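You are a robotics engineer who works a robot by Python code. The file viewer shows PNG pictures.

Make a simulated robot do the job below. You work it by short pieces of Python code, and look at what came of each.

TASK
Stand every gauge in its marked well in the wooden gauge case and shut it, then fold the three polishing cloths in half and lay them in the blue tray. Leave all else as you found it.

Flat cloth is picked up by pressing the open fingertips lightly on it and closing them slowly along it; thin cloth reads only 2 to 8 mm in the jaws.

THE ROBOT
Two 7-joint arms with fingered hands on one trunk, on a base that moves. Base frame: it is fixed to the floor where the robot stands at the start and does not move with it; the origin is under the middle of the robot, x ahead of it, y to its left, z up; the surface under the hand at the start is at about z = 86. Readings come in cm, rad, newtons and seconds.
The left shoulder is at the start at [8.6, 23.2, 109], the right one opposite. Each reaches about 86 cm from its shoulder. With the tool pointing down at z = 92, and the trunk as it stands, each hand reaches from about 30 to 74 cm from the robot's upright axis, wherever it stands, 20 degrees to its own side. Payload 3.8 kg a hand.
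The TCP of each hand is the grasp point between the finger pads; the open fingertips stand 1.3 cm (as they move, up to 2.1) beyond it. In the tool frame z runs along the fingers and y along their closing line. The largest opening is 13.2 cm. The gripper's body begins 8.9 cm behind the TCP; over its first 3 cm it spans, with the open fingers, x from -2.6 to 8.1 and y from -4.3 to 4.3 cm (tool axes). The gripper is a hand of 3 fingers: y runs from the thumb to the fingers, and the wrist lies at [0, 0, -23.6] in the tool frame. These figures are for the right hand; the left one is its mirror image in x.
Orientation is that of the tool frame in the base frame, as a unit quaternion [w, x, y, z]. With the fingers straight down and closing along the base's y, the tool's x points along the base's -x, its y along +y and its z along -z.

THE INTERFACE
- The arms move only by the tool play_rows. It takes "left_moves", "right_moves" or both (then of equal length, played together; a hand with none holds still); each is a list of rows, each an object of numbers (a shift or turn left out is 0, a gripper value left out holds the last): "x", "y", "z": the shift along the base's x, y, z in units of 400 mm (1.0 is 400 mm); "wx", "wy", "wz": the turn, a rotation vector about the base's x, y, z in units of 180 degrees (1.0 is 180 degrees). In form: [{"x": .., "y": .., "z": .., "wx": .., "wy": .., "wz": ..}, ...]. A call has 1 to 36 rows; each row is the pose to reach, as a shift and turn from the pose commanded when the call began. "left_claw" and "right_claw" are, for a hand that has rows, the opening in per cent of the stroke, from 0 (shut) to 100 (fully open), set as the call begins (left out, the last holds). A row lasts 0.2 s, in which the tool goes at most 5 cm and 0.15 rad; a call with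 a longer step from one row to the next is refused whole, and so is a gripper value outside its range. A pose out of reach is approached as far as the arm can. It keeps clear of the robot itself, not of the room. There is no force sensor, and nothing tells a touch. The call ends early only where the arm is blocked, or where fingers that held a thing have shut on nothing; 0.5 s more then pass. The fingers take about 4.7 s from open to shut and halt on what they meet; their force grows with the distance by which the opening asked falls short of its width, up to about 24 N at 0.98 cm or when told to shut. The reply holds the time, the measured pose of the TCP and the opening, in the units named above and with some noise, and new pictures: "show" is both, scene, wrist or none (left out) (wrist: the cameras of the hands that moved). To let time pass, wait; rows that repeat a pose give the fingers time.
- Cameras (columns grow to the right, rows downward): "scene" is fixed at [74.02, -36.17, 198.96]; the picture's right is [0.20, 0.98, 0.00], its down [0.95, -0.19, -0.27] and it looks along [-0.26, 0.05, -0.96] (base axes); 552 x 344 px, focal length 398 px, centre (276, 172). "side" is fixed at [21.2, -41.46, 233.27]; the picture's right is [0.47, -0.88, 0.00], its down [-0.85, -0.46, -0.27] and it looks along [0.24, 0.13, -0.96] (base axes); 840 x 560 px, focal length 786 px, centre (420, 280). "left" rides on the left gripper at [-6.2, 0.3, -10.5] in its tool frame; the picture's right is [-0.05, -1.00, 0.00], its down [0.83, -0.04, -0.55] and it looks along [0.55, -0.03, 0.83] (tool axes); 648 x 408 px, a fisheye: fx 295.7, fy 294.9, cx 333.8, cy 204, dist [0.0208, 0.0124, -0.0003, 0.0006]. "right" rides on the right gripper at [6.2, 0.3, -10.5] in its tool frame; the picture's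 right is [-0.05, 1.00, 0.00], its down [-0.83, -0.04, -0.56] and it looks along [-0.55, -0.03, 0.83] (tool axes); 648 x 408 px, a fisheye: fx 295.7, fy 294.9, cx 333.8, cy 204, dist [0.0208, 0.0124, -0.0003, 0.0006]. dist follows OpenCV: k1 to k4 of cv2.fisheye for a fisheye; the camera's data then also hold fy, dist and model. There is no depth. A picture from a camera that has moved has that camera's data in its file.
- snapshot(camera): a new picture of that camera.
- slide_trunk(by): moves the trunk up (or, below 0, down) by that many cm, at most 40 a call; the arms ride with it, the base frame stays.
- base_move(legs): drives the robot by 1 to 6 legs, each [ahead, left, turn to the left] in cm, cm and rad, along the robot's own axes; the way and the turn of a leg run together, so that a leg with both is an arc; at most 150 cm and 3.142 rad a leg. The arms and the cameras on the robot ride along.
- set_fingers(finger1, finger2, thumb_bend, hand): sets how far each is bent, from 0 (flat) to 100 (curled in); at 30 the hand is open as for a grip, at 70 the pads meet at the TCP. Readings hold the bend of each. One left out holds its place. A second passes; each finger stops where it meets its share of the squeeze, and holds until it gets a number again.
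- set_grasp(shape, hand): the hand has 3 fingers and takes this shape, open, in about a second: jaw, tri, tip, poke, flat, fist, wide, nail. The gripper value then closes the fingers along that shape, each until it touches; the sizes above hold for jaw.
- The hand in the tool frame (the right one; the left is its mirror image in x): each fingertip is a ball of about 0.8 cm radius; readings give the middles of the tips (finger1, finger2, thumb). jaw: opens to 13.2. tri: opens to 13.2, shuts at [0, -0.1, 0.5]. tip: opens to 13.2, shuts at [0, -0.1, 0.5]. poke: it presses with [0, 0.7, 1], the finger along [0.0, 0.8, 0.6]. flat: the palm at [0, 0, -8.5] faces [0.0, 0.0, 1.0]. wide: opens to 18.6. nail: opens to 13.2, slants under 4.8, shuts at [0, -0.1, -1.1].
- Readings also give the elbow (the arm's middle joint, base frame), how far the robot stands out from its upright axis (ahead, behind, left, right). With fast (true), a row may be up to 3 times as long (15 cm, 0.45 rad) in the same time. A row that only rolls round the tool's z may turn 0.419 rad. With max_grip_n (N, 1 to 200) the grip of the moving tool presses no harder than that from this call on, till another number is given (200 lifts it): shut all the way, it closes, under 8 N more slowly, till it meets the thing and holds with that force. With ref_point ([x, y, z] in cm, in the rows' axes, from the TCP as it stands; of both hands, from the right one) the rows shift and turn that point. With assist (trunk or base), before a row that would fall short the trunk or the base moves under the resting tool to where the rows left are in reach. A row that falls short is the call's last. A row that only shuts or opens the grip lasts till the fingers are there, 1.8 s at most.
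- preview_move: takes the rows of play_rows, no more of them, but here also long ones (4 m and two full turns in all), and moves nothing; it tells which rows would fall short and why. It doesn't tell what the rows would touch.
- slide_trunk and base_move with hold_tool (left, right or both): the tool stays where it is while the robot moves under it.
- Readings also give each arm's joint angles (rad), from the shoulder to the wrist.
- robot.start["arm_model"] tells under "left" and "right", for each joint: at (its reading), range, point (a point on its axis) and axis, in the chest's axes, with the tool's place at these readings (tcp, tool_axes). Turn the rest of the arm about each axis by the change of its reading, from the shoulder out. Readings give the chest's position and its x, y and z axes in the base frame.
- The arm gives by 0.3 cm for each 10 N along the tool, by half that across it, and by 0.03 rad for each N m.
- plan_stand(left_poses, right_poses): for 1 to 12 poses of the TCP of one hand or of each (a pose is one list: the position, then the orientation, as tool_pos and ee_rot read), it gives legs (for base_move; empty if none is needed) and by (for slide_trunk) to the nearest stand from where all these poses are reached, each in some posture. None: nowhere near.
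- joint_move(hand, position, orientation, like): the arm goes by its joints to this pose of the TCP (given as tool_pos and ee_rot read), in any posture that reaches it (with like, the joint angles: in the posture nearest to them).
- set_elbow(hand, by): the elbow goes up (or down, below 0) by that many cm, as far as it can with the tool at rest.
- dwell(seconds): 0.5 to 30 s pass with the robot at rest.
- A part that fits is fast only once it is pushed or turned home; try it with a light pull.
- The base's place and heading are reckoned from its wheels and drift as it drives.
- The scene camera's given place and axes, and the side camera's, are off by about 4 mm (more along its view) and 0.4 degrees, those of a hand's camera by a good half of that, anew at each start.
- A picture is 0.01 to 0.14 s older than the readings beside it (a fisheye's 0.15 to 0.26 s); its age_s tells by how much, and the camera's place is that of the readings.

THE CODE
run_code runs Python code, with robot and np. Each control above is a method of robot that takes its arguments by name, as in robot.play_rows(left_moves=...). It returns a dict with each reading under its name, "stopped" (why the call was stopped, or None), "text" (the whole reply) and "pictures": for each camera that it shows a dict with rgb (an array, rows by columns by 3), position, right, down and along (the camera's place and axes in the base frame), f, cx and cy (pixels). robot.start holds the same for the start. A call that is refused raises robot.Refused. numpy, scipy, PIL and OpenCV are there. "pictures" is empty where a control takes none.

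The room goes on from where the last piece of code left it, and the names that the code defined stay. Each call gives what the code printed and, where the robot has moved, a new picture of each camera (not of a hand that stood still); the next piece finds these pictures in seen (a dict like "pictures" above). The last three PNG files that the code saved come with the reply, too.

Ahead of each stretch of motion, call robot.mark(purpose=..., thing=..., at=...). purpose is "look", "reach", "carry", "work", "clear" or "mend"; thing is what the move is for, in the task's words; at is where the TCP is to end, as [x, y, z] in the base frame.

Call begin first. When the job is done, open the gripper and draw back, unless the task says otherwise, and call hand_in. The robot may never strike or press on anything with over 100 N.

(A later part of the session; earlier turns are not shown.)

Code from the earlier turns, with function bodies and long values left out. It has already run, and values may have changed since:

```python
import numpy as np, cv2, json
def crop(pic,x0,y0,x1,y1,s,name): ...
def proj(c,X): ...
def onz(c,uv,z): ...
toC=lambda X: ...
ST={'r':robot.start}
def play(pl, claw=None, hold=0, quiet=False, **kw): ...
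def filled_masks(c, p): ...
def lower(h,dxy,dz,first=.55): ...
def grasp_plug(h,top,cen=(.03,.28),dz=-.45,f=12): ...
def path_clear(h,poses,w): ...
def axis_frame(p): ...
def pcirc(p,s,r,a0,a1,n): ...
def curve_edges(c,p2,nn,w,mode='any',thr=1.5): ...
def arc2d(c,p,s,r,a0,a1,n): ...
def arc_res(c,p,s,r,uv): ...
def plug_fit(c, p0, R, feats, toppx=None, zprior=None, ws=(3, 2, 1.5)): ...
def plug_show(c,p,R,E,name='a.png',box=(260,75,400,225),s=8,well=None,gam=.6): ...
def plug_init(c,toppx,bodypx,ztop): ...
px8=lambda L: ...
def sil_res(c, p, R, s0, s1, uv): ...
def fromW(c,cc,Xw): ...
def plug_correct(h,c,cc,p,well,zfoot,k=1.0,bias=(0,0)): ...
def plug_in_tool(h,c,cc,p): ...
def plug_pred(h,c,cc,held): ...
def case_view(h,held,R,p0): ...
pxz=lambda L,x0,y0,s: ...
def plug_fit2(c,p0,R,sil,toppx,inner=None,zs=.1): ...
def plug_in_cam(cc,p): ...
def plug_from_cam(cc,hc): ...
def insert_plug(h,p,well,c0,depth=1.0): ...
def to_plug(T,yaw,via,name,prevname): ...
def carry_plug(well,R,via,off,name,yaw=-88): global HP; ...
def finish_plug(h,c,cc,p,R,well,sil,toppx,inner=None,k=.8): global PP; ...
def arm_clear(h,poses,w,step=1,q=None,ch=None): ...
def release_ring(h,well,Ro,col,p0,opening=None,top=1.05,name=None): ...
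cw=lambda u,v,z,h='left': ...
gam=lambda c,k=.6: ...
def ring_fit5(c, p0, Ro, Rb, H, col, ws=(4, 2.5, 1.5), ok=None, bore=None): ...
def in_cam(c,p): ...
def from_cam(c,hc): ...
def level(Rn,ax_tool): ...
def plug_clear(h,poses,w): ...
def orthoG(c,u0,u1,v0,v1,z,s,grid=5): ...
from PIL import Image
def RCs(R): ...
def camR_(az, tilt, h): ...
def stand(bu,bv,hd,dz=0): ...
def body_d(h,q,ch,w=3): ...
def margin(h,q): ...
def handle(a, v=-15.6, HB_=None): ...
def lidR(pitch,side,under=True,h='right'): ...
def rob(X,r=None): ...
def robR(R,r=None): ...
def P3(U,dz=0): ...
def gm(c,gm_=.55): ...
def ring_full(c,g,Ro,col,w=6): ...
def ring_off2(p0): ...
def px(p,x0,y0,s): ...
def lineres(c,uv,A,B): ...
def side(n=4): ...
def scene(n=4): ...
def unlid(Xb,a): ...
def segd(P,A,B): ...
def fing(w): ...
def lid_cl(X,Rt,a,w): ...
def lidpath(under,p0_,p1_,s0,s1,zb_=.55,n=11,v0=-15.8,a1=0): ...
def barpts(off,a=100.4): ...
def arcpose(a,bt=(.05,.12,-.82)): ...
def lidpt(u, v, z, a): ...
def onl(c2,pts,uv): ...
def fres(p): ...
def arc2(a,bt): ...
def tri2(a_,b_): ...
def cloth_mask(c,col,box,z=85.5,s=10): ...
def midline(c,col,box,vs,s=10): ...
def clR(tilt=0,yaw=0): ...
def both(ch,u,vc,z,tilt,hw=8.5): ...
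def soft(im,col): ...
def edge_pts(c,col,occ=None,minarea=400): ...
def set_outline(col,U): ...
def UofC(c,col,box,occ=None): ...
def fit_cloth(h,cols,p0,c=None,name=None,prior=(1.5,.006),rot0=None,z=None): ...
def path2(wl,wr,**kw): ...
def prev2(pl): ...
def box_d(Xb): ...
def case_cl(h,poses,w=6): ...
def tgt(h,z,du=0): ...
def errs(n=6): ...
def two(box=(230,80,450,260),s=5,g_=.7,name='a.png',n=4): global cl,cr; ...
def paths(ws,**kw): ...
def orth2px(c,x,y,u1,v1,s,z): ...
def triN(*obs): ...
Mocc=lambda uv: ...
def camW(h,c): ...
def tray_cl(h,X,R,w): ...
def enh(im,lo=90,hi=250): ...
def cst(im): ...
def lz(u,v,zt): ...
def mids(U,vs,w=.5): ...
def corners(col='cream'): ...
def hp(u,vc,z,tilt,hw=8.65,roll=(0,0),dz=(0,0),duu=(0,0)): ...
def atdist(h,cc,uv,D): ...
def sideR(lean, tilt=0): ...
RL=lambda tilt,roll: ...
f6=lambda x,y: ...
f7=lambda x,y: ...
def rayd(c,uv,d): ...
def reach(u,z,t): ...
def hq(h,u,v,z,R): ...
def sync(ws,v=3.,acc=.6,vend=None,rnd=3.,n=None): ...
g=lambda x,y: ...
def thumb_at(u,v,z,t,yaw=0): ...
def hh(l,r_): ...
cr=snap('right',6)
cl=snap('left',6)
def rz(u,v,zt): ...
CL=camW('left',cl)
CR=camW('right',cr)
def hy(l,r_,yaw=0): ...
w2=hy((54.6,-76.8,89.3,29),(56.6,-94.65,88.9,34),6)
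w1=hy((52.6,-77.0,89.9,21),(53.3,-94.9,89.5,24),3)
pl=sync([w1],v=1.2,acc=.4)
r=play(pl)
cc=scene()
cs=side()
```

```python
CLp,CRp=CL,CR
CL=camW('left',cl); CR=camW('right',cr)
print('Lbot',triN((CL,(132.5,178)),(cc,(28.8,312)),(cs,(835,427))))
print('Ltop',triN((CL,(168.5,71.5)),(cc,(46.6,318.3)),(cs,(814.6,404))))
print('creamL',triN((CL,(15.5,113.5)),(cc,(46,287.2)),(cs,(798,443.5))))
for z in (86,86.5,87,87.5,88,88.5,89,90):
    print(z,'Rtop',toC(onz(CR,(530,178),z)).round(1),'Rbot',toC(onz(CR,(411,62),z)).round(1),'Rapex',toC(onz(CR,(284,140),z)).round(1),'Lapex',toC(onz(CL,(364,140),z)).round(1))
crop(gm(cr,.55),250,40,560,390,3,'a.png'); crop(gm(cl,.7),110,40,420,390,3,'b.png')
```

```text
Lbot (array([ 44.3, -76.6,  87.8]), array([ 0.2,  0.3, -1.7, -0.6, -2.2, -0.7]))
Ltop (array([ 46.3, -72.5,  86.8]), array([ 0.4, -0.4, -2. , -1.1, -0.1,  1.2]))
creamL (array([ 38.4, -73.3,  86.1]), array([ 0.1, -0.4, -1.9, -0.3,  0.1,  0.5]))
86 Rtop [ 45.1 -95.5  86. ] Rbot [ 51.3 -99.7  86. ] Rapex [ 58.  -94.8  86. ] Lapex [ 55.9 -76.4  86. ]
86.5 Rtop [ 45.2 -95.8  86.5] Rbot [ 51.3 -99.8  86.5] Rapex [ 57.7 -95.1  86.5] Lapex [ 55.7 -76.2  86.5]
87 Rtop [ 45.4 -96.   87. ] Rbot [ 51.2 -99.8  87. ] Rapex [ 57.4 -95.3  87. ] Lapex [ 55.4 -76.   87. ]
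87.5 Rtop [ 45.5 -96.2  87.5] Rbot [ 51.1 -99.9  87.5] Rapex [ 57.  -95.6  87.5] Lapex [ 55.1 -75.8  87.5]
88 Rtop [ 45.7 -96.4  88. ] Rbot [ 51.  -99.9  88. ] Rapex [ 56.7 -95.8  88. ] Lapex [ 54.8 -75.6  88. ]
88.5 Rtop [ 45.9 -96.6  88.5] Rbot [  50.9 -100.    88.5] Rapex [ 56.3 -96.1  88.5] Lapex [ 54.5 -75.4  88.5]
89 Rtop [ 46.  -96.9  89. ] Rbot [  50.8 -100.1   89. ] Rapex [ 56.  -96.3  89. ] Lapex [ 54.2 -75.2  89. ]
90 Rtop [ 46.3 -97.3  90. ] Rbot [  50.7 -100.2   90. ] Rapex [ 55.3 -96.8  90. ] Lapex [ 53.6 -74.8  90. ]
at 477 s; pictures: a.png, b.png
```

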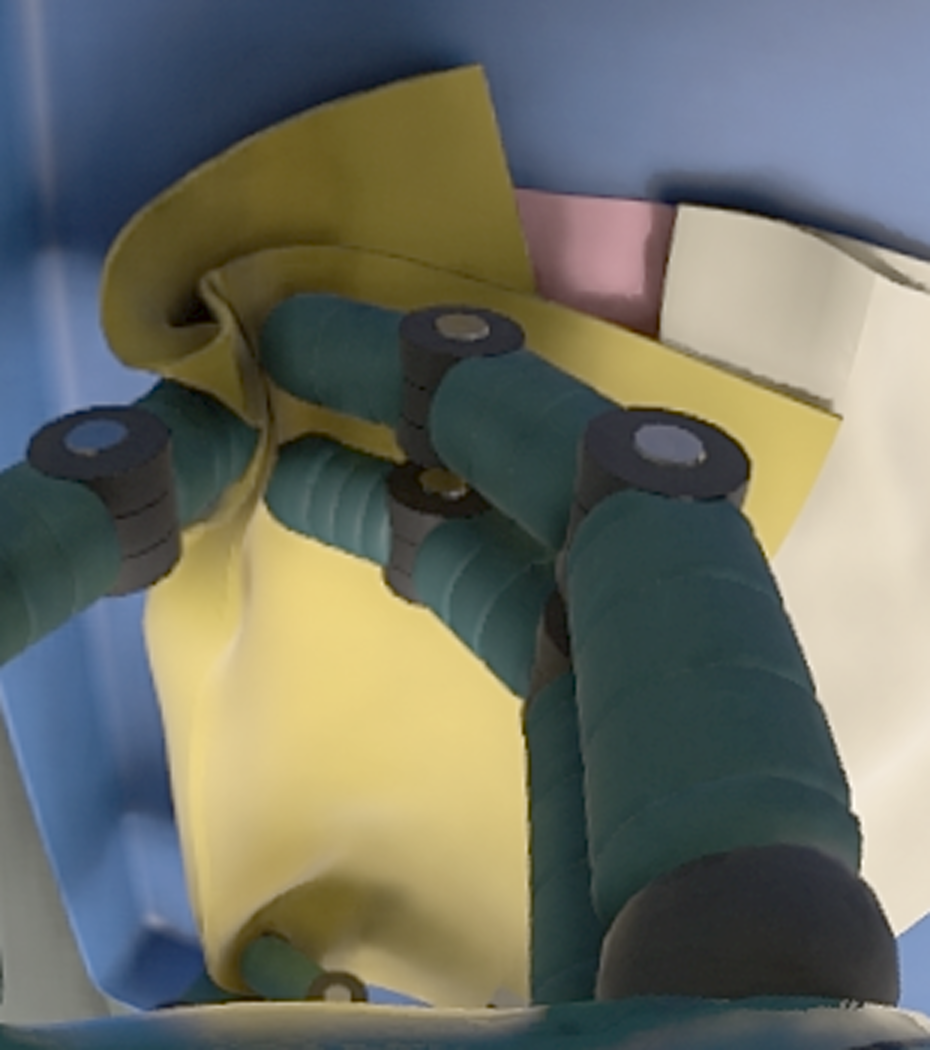

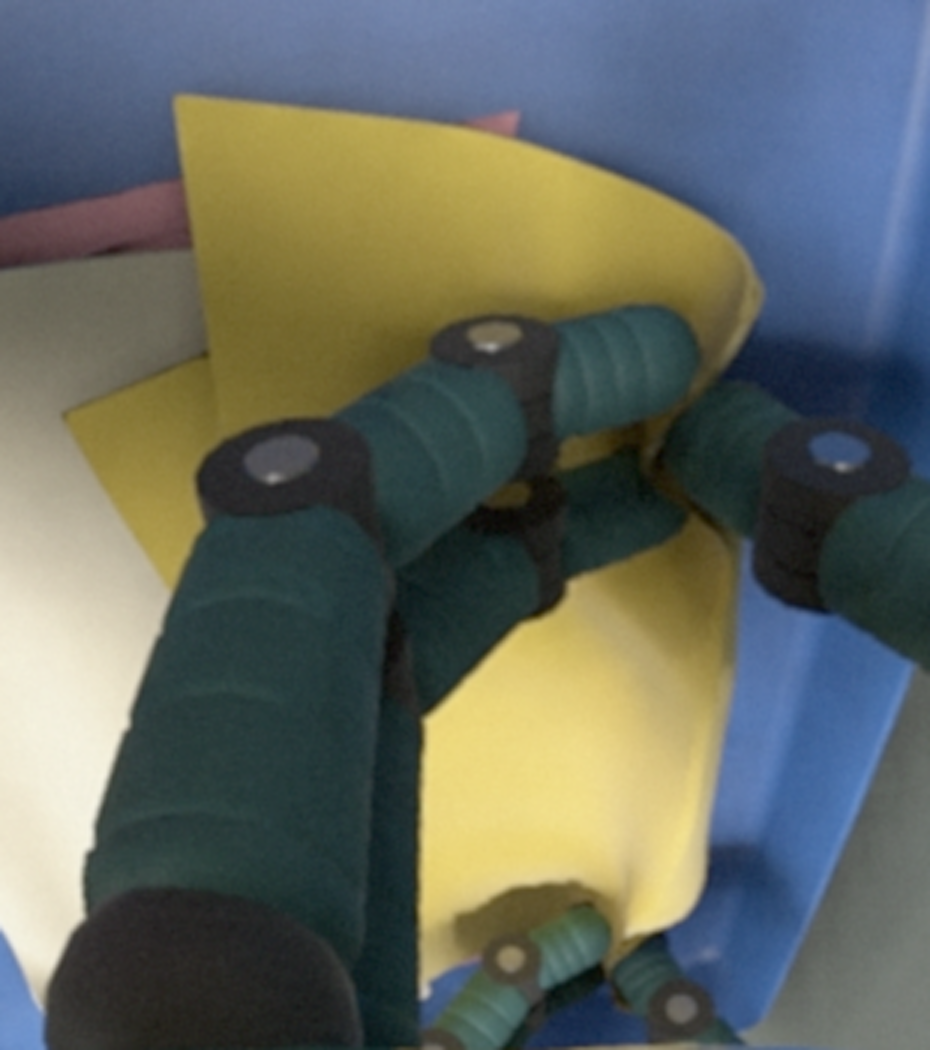

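```python
w0=hy((52.0,-77.0,92.2,20),(52.2,-94.9,92.6,21),2)
w1=hy((48.5,-77.2,93.0,12),(47.5,-95.1,93.5,11),-2)
w2=hy((43.5,-77.4,92.8,-1),(42.0,-95.25,93.2,-3),-4)
w3=hy((39.5,-77.4,91.2,-10),(38.0,-95.25,91.5,-12),-5)
print(prev2(sync([w0,w1,w2,w3],v=1.5,acc=.4)))
for uv in [(411,62),(428,135),(380,68),(350,80),(320,97),(295,117)]: print(uv,toC(onz(CR,uv,86.2)).round(1))
Image.fromarray(np.hstack([orthoG(gm(CL,.7),27,62,-106,-68,87,14),orthoG(gm(CR,.6),27,62,-106,-68,87,14)])).save('a.png')
```

```text
every row is in reach
left 
(411, 62) [ 51.3 -99.7  86.2]
(428, 135) [ 50.2 -96.5  86.2]
(380, 68) [ 52.7 -99.3  86.2]
(350, 80) [ 54.  -98.6  86.2]
(320, 97) [ 55.6 -97.6  86.2]
(295, 117) [ 57.1 -96.4  86.2]
at 477 s; pictures: scene, side, a.png
```

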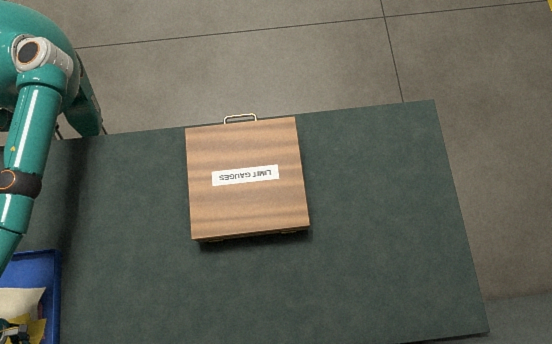

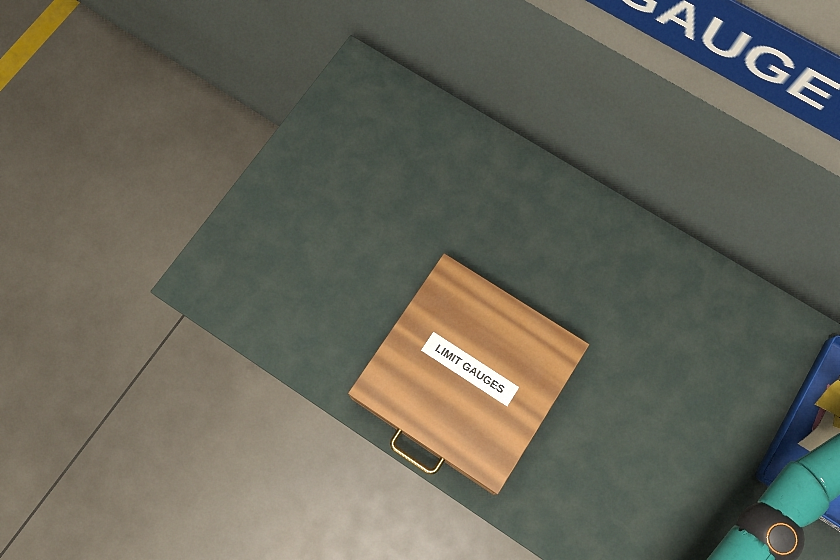

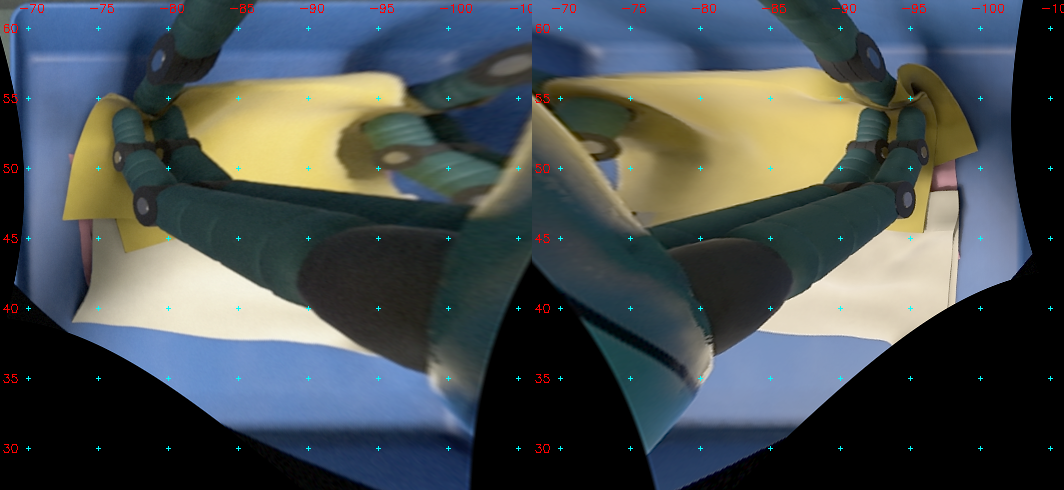

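```python
robot.mark(purpose='mend',thing='yellow polishing cloth',at=[float(x) for x in w1['right'][0]])
w15=hy((47.0,-77.25,93.0,7),(45.8,-95.15,93.5,5),-3)
pl=sync([w0,w1,w15],v=1.5,acc=.4,rnd=2); print(len(pl['left']))
r=play(pl)
two((100,0,600,300),2,.7,'a.png')
cc=scene(); cs=side()
crop(cc,0,220,160,344,6,'b.png'); crop(cs,680,300,840,560,4,'c.png')
```

```text
11
t=479.2 stop=None base=[-1.44, -107.04, -0.07] chest=[2.36, -107.19, 107.53]
 left pos [70.17, -103.72, 93.16] w 0.59 q [2.17, 0.37, -1.3, 0.3, -1.58, 1.58, 0.33] elb [39.6, -92.59, 112.8]
 right pos [66.72, -121.33, 93.58] w 0.62 q [2.2, 0.56, -1.52, 0.65, -1.36, 1.56, 0.62] elb [37.1, -132.6, 114.69]
  err [-0.02 -0.02  0.06] [-0.1  -0.07  0.03] tips [[-1.22, 0.51, 0.34], [1.18, 0.46, 0.24], [0.05, -0.59, 0.07]]
  err [0.03 0.01 0.03] [ 0.17 -0.05  0.05] tips [[1.18, 0.76, 0.35], [-1.23, 0.77, 0.37], [0.04, -0.93, 0.15]]
at 481 s; pictures: scene, right, left, side, a.png, b.png, c.png
```

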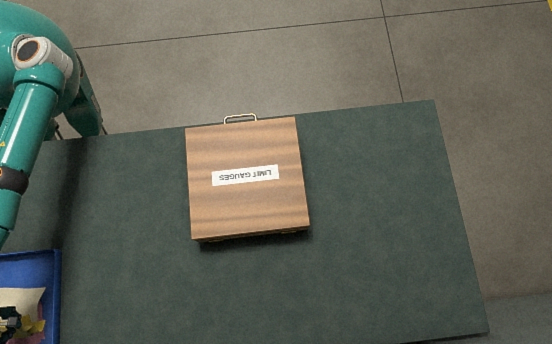

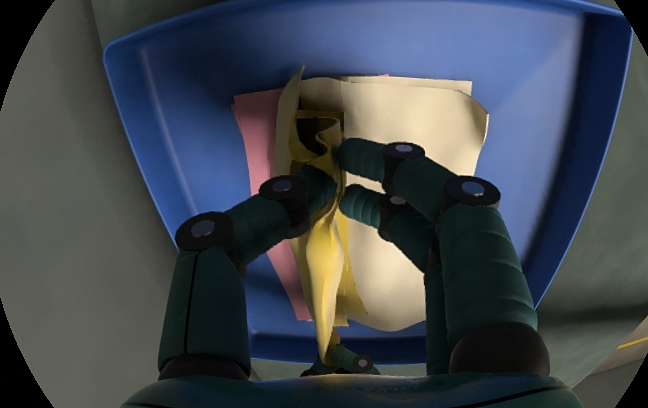

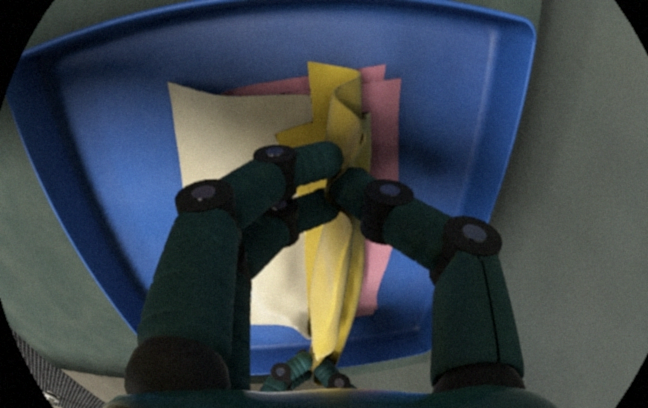

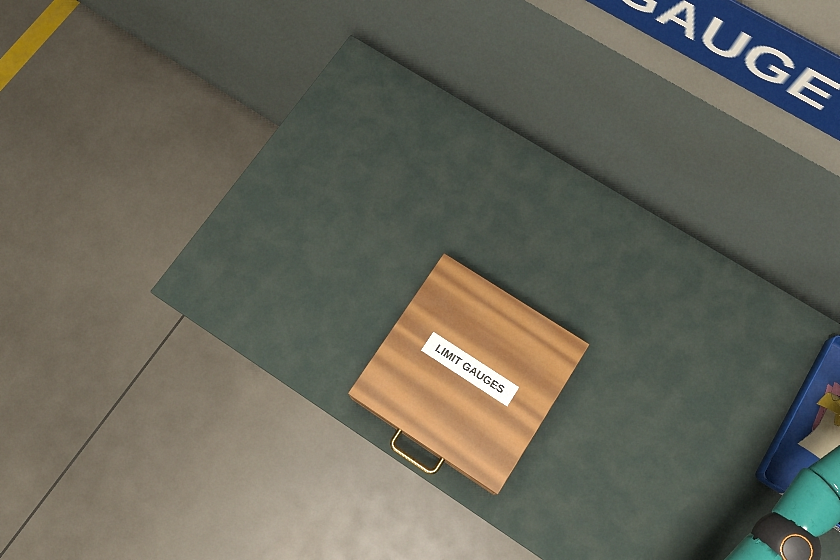

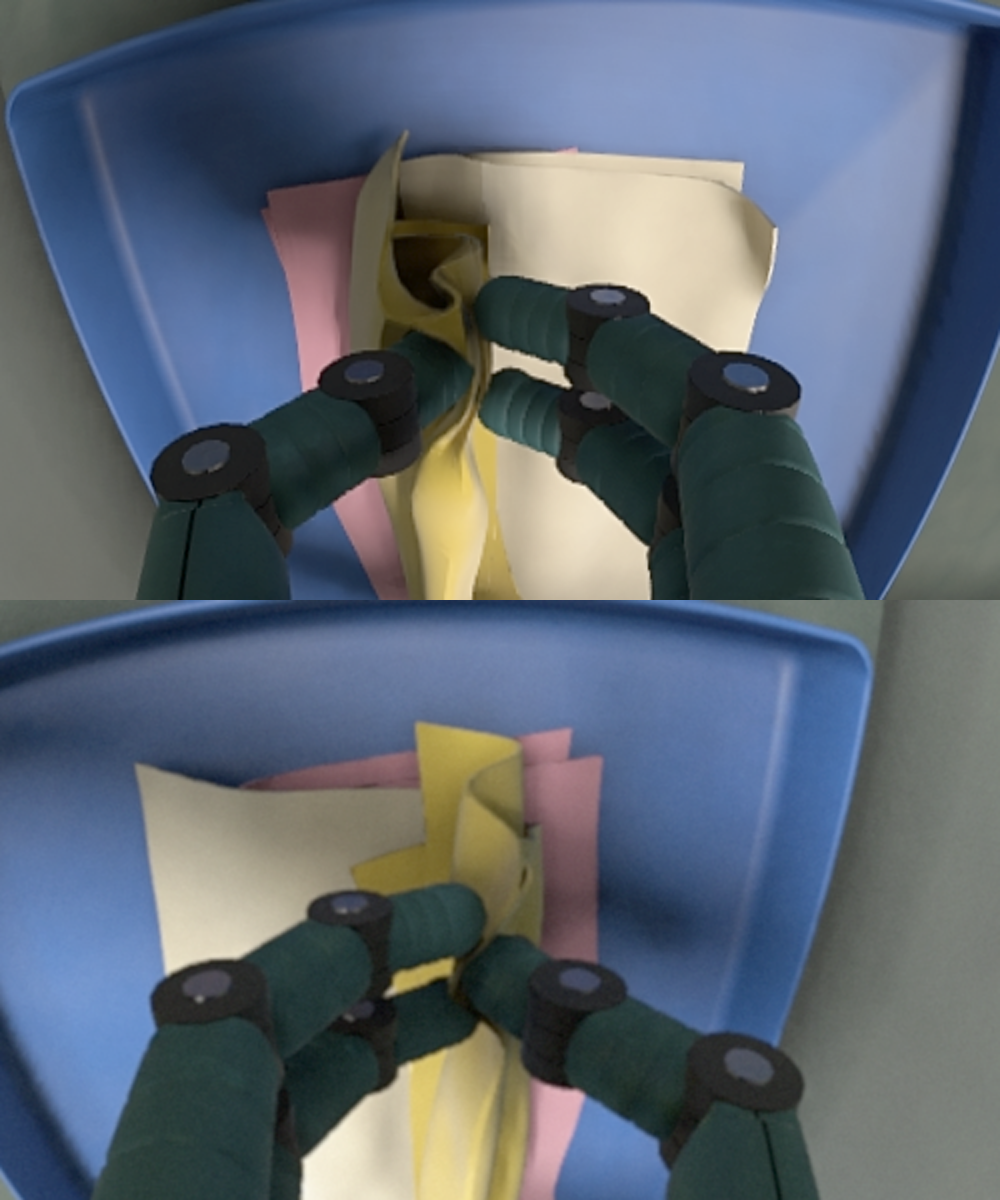

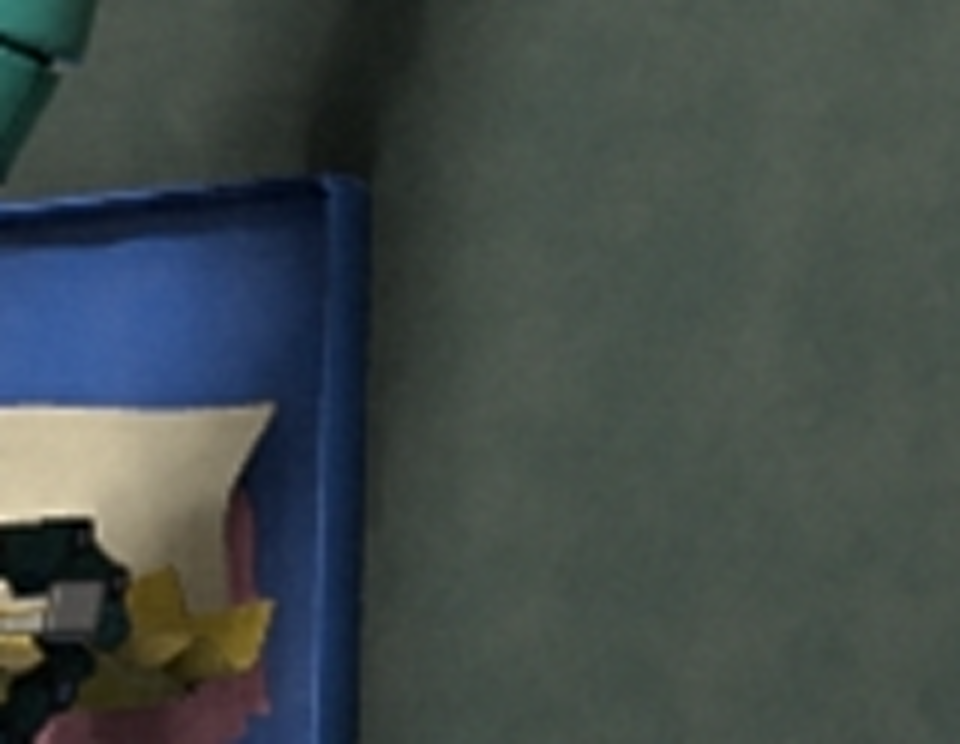

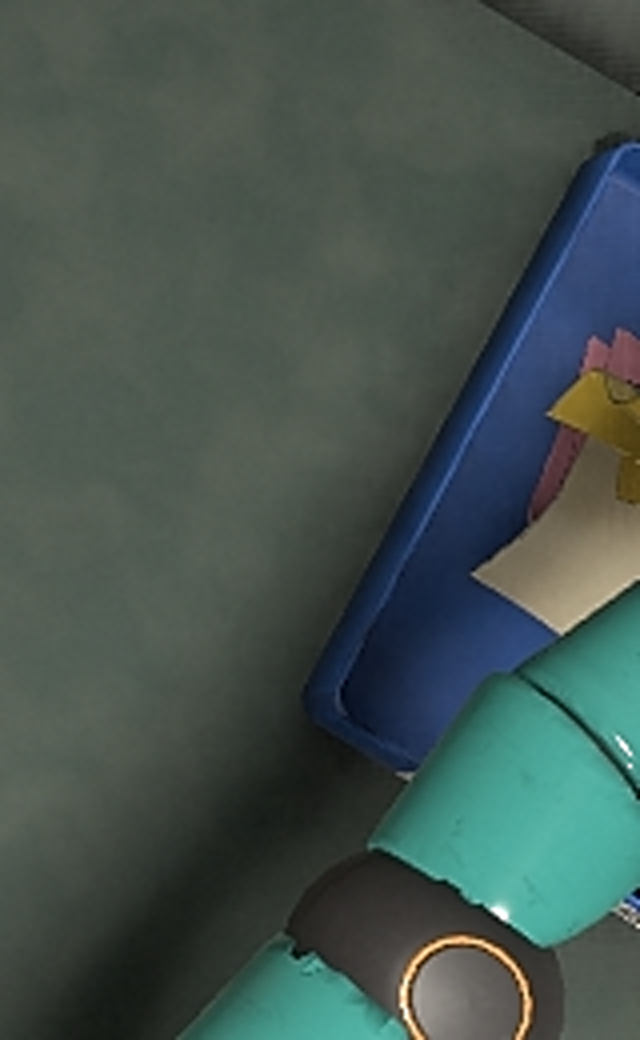

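```python
wa=hy((47.3,-77.25,99.5,11),(47.0,-95.15,99.0,11),0)
wb=hy((50.5,-77.25,101.0,19),(50.5,-95.15,100.0,19),0)
wc=hy((54.0,-77.25,99.6,28),(54.0,-95.15,98.2,28),0)
pl=sync([wa,wb,wc],v=2.,acc=.45,vend=.25,rnd=2.5); print(len(pl['left'])); t=prev2(pl); print(t)
if 'every row is in reach' in t:
    robot.mark(purpose='mend',thing='yellow polishing cloth',at=[float(x) for x in wc['right'][0]])
    r=play(pl)
    two((100,0,600,300),2,.7,'a.png')
    cc=scene(); cs=side()
    crop(cc,0,220,160,344,6,'b.png'); crop(cs,680,300,840,560,4,'c.png')
```

```text
13
every row is in reach
left 
t=487.3 stop=None base=[-1.44, -107.04, -0.07] chest=[2.35, -107.21, 107.53]
 left pos [77.12, -104.28, 99.71] w 0.59 q [2.22, 0.46, -1.35, 0.47, -1.69, 1.31, 0.49] elb [39.8, -90.1, 115.1]
 right pos [74.9, -122.05, 98.28] w 0.62 q [2.24, 0.6, -1.56, 0.72, -1.55, 1.23, 0.65] elb [36.7, -133.59, 116.31]
  err [-0.05  0.01  0.01] [-0.06  0.07  0.06] tips [[-1.22, 0.51, 0.34], [1.18, 0.46, 0.24], [0.05, -0.59, 0.07]]
  err [ 0.04 -0.02  0.03] [ 0.25 -0.1   0.14] tips [[1.18, 0.76, 0.35], [-1.21, 0.68, 0.41], [0.04, -0.93, 0.15]]
at 489 s; pictures: scene, right, left, side, a.png, b.png, c.png
```

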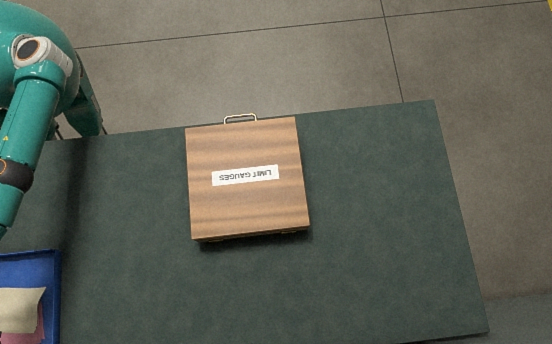

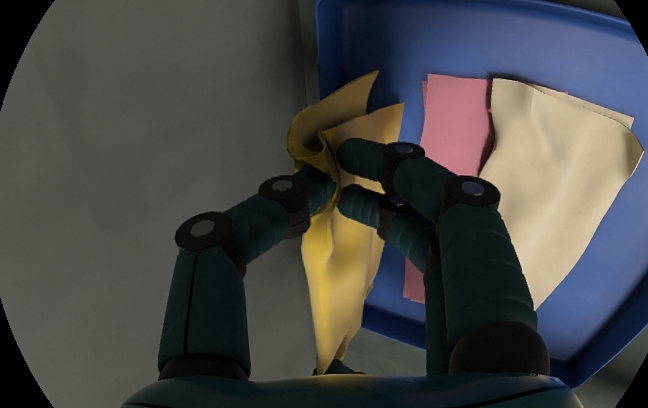

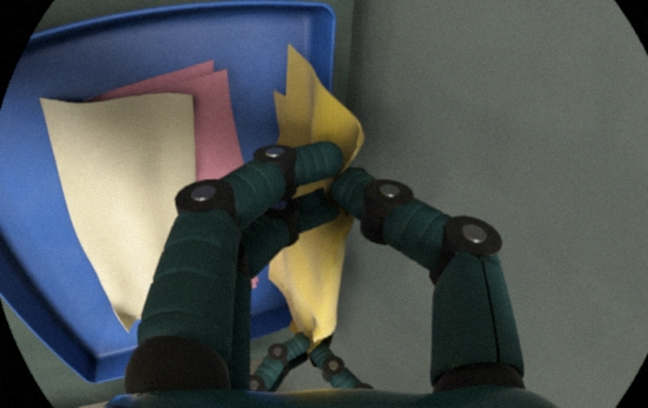

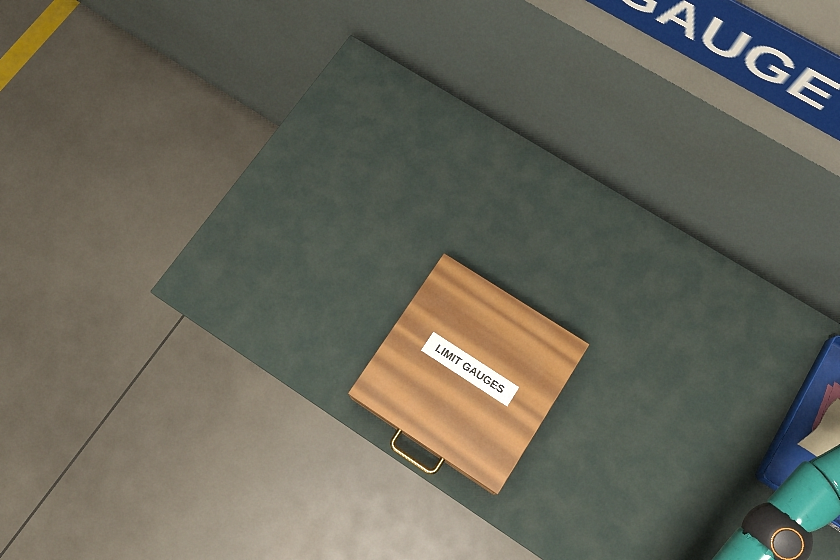

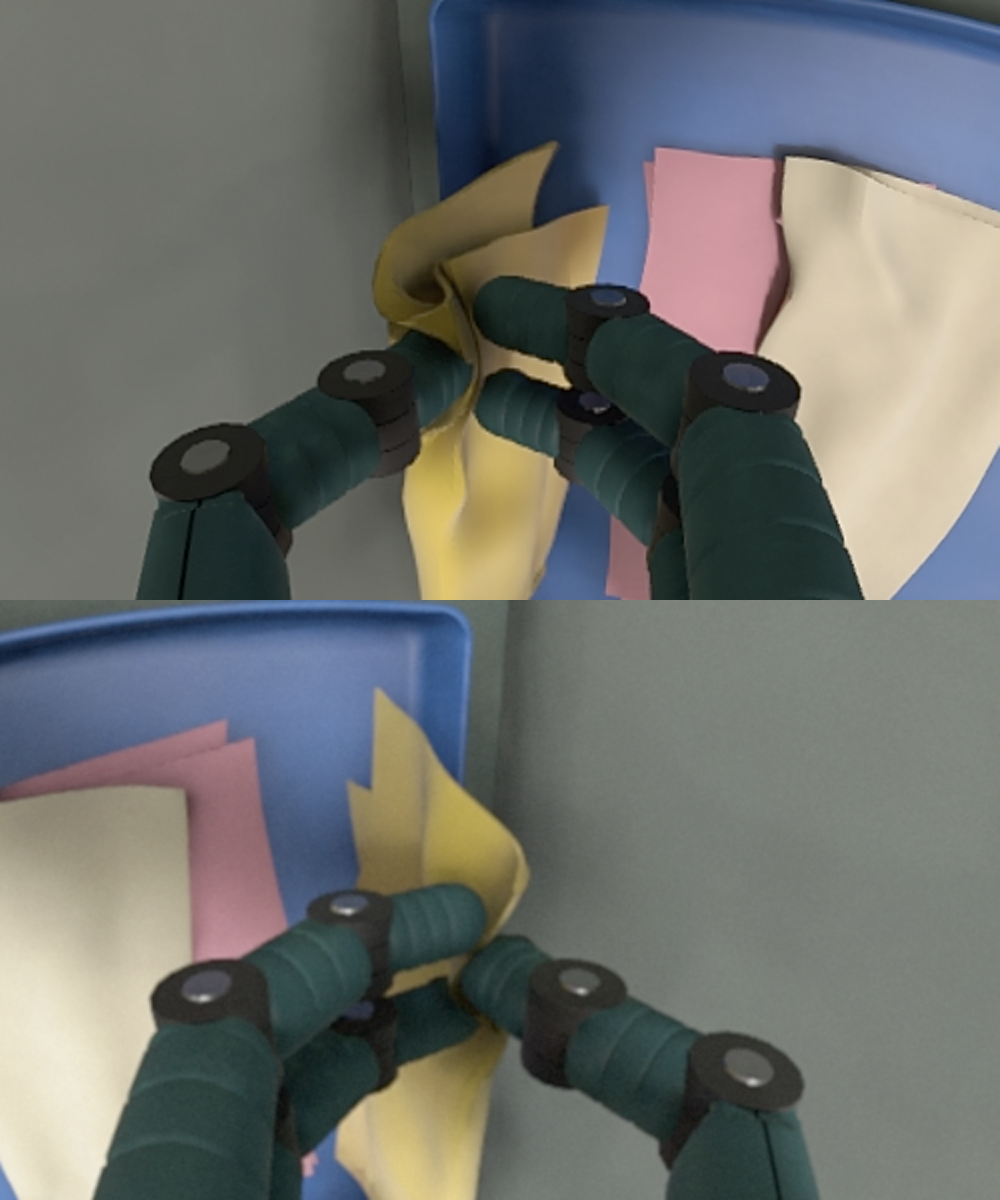

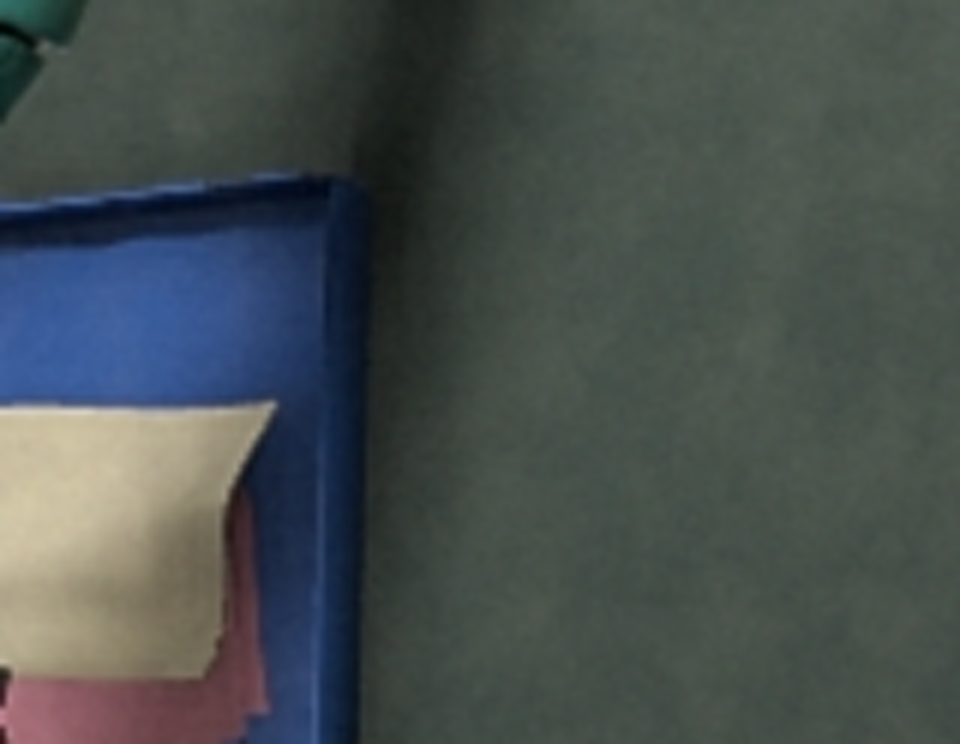

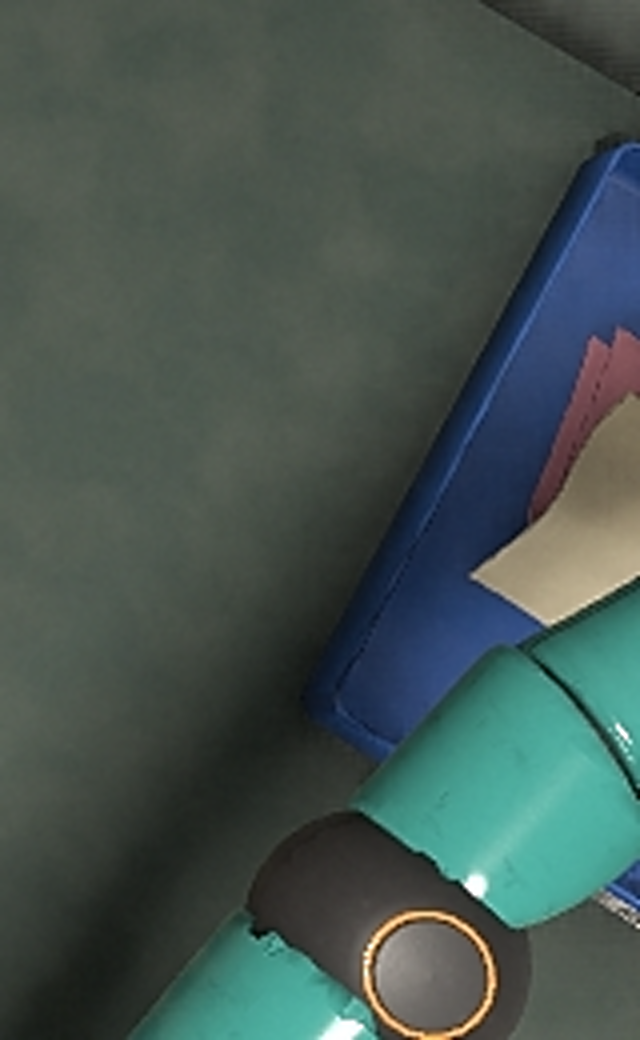

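```python
CL=camW('left',cl); CR=camW('right',cr)
crop(gm(cr,.6),280,240,440,390,6,'a.png'); crop(gm(cl,.7),230,230,390,380,6,'b.png')
for nm,c,uv in (('Rfar',CR,(378.5,70.5)),('Rnear',CR,(404,103)),('Lnear',CL,(289,43.5)),('Lfar',CL,(274,90))):
    T=np.array([54,-95.15,98.2]) if nm[0]=='R' else np.array([54,-77.25,99.6])
    print(nm,[(toC(onz(c,uv,z)).round(1).tolist(),round(float(np.linalg.norm(toC(onz(c,uv,z))-T)),1)) for z in (87,88,89,90,91,92)])
```

```text
Rfar [([56.3, -98.0, 87.0], 11.8), ([55.9, -98.2, 88.0], 10.8), ([55.5, -98.4, 89.0], 9.9), ([55.2, -98.5, 90.0], 8.9), ([54.8, -98.7, 91.0], 8.1), ([54.5, -98.9, 92.0], 7.2)]
Rnear [([54.3, -95.8, 87.0], 11.2), ([54.1, -96.1, 88.0], 10.2), ([53.8, -96.4, 89.0], 9.3), ([53.5, -96.6, 90.0], 8.3), ([53.3, -96.9, 91.0], 7.4), ([53.0, -97.2, 92.0], 6.6)]
Lnear [([56.8, -72.3, 87.0], 13.8), ([56.4, -72.2, 88.0], 12.9), ([56.1, -72.1, 89.0], 11.9), ([55.7, -72.1, 90.0], 11.0), ([55.3, -72.0, 91.0], 10.2), ([54.9, -71.9, 92.0], 9.3)]
Lfar [([55.6, -75.8, 87.0], 12.8), ([55.3, -75.6, 88.0], 11.8), ([55.0, -75.4, 89.0], 10.8), ([54.7, -75.1, 90.0], 9.9), ([54.4, -74.9, 91.0], 8.9), ([54.0, -74.7, 92.0], 8.0)]
at 489 s; pictures: a.png, b.png
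```

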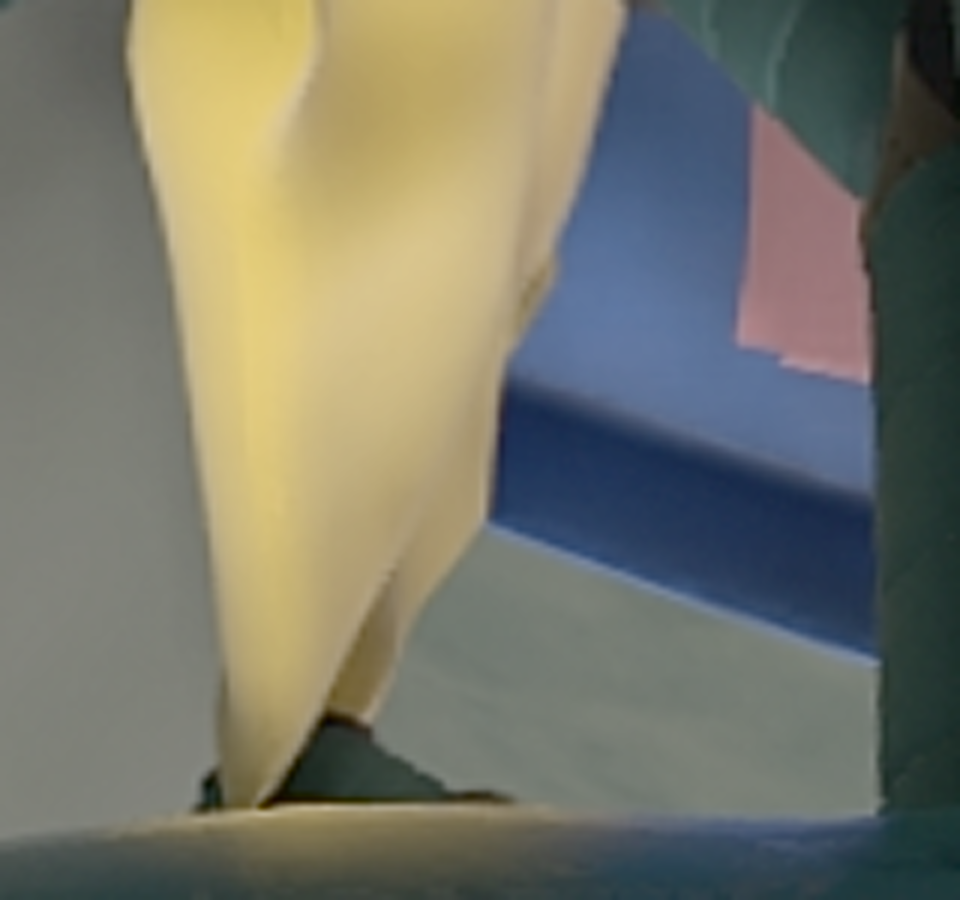

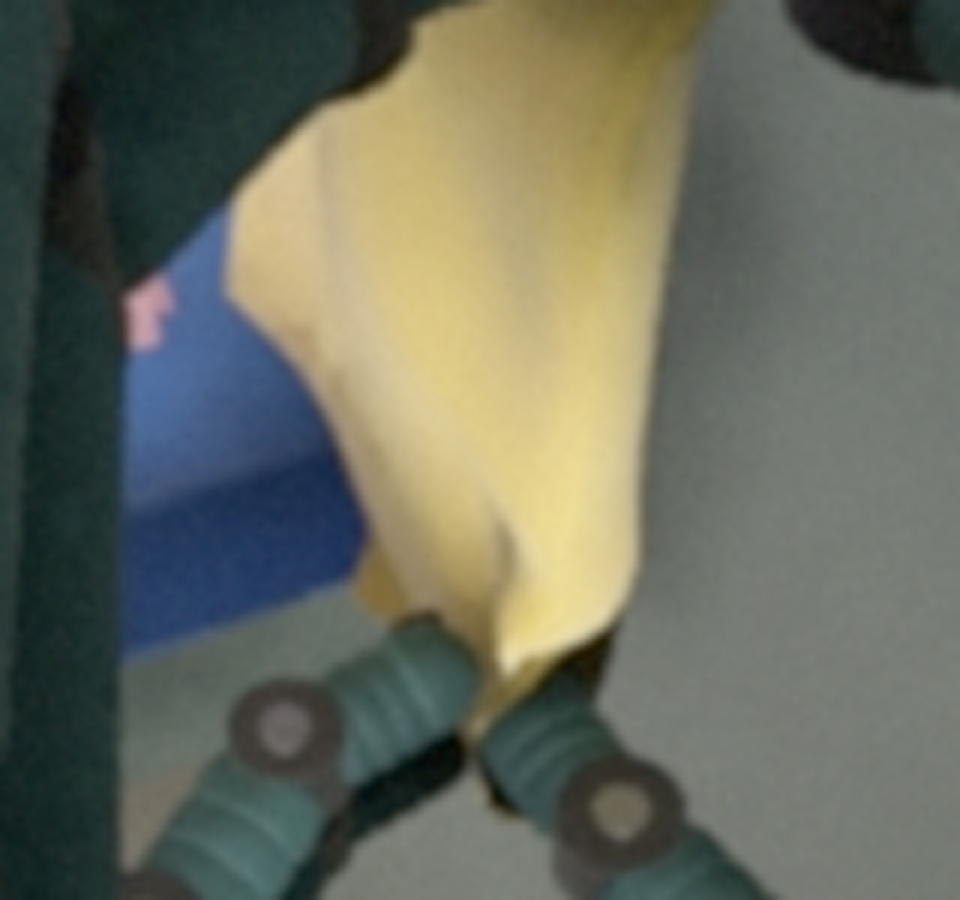

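```python
print('Rnear',triN((CR,(404,103)),(CL,(267.8,279.2))))
print('Lnear',triN((CL,(289,43.5)),(CR,(361.2,326.7))))
print('Lfar',triN((CL,(274,90)),(CR,(372.5,285.8))))
for z in (88,89,90,91): print(z, proj(CL,onz(CR,(378.5,70.5),z)).round(1), proj(CR,onz(CL,(274,90),z-1)).round(1))
```

```text
Rnear (array([ 54.2, -95.9,  87.1]), array([ 1.7,  0.1,  2.7, -0.3]))
Lnear (array([ 55.6, -72. ,  90.6]), array([1.7, 0.1, 3.1, 0.2]))
Lfar (array([ 55.7, -75.8,  87.3]), array([2.3, 0. , 3.3, 0.3]))
88 [[288.9 292.7]] [[377.6 284.3]]
89 [[289.4 300.8]] [[376.8 292.8]]
90 [[289.9 309.1]] [[375.9 301.7]]
91 [[290.5 317.7]] [[375.  310.7]]
at 489 s; pictures: none, as the robot has not moved
```

```python
wa=hy((53.3,-77.25,97.6,27),(53.2,-95.15,96.4,27),0)
wb=hy((50.3,-77.25,95.5,22),(49.8,-95.15,95.0,22),-1)
pl=sync([wa,wb],v=1.1,acc=.35,rnd=1.5); print(len(pl['left'])); t=prev2(pl); print(t)
if 'every row is in reach' in t:
    robot.mark(purpose='carry',thing='yellow polishing cloth',at=[float(x) for x in wb['right'][0]])
    r=play(pl)
    two((100,0,600,300),2,.7,'a.png')
    cc=scene(); cs=side()
    crop(cc,0,220,160,344,6,'b.png'); crop(cs,680,300,840,560,4,'c.png')
```

```text
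8
every row is in reach
left 
t=494.4 stop=None base=[-1.44, -107.04, -0.07] chest=[2.39, -107.19, 107.46]
 left pos [73.5, -104.01, 95.57] w 0.59 q [2.15, 0.58, -1.35, 0.75, -1.67, 1.37, 0.63] elb [40.58, -85.78, 113.8]
 right pos [70.62, -121.72, 95.06] w 0.62 q [2.24, 0.7, -1.62, 0.96, -1.49, 1.26, 0.79] elb [36.19, -136.49, 116.6]
  err [ 0.02 -0.03 -0.03] [-0.07  0.13  0.29] tips [[-1.22, 0.51, 0.34], [1.18, 0.46, 0.24], [0.05, -0.59, 0.07]]
  err [-0.05 -0.05  0.01] [ 0.15 -0.21 -0.08] tips [[1.18, 0.76, 0.35], [-1.21, 0.68, 0.41], [0.04, -0.93, 0.15]]
at 496 s; pictures: scene, right, left, side, a.png, b.png, c.png
```

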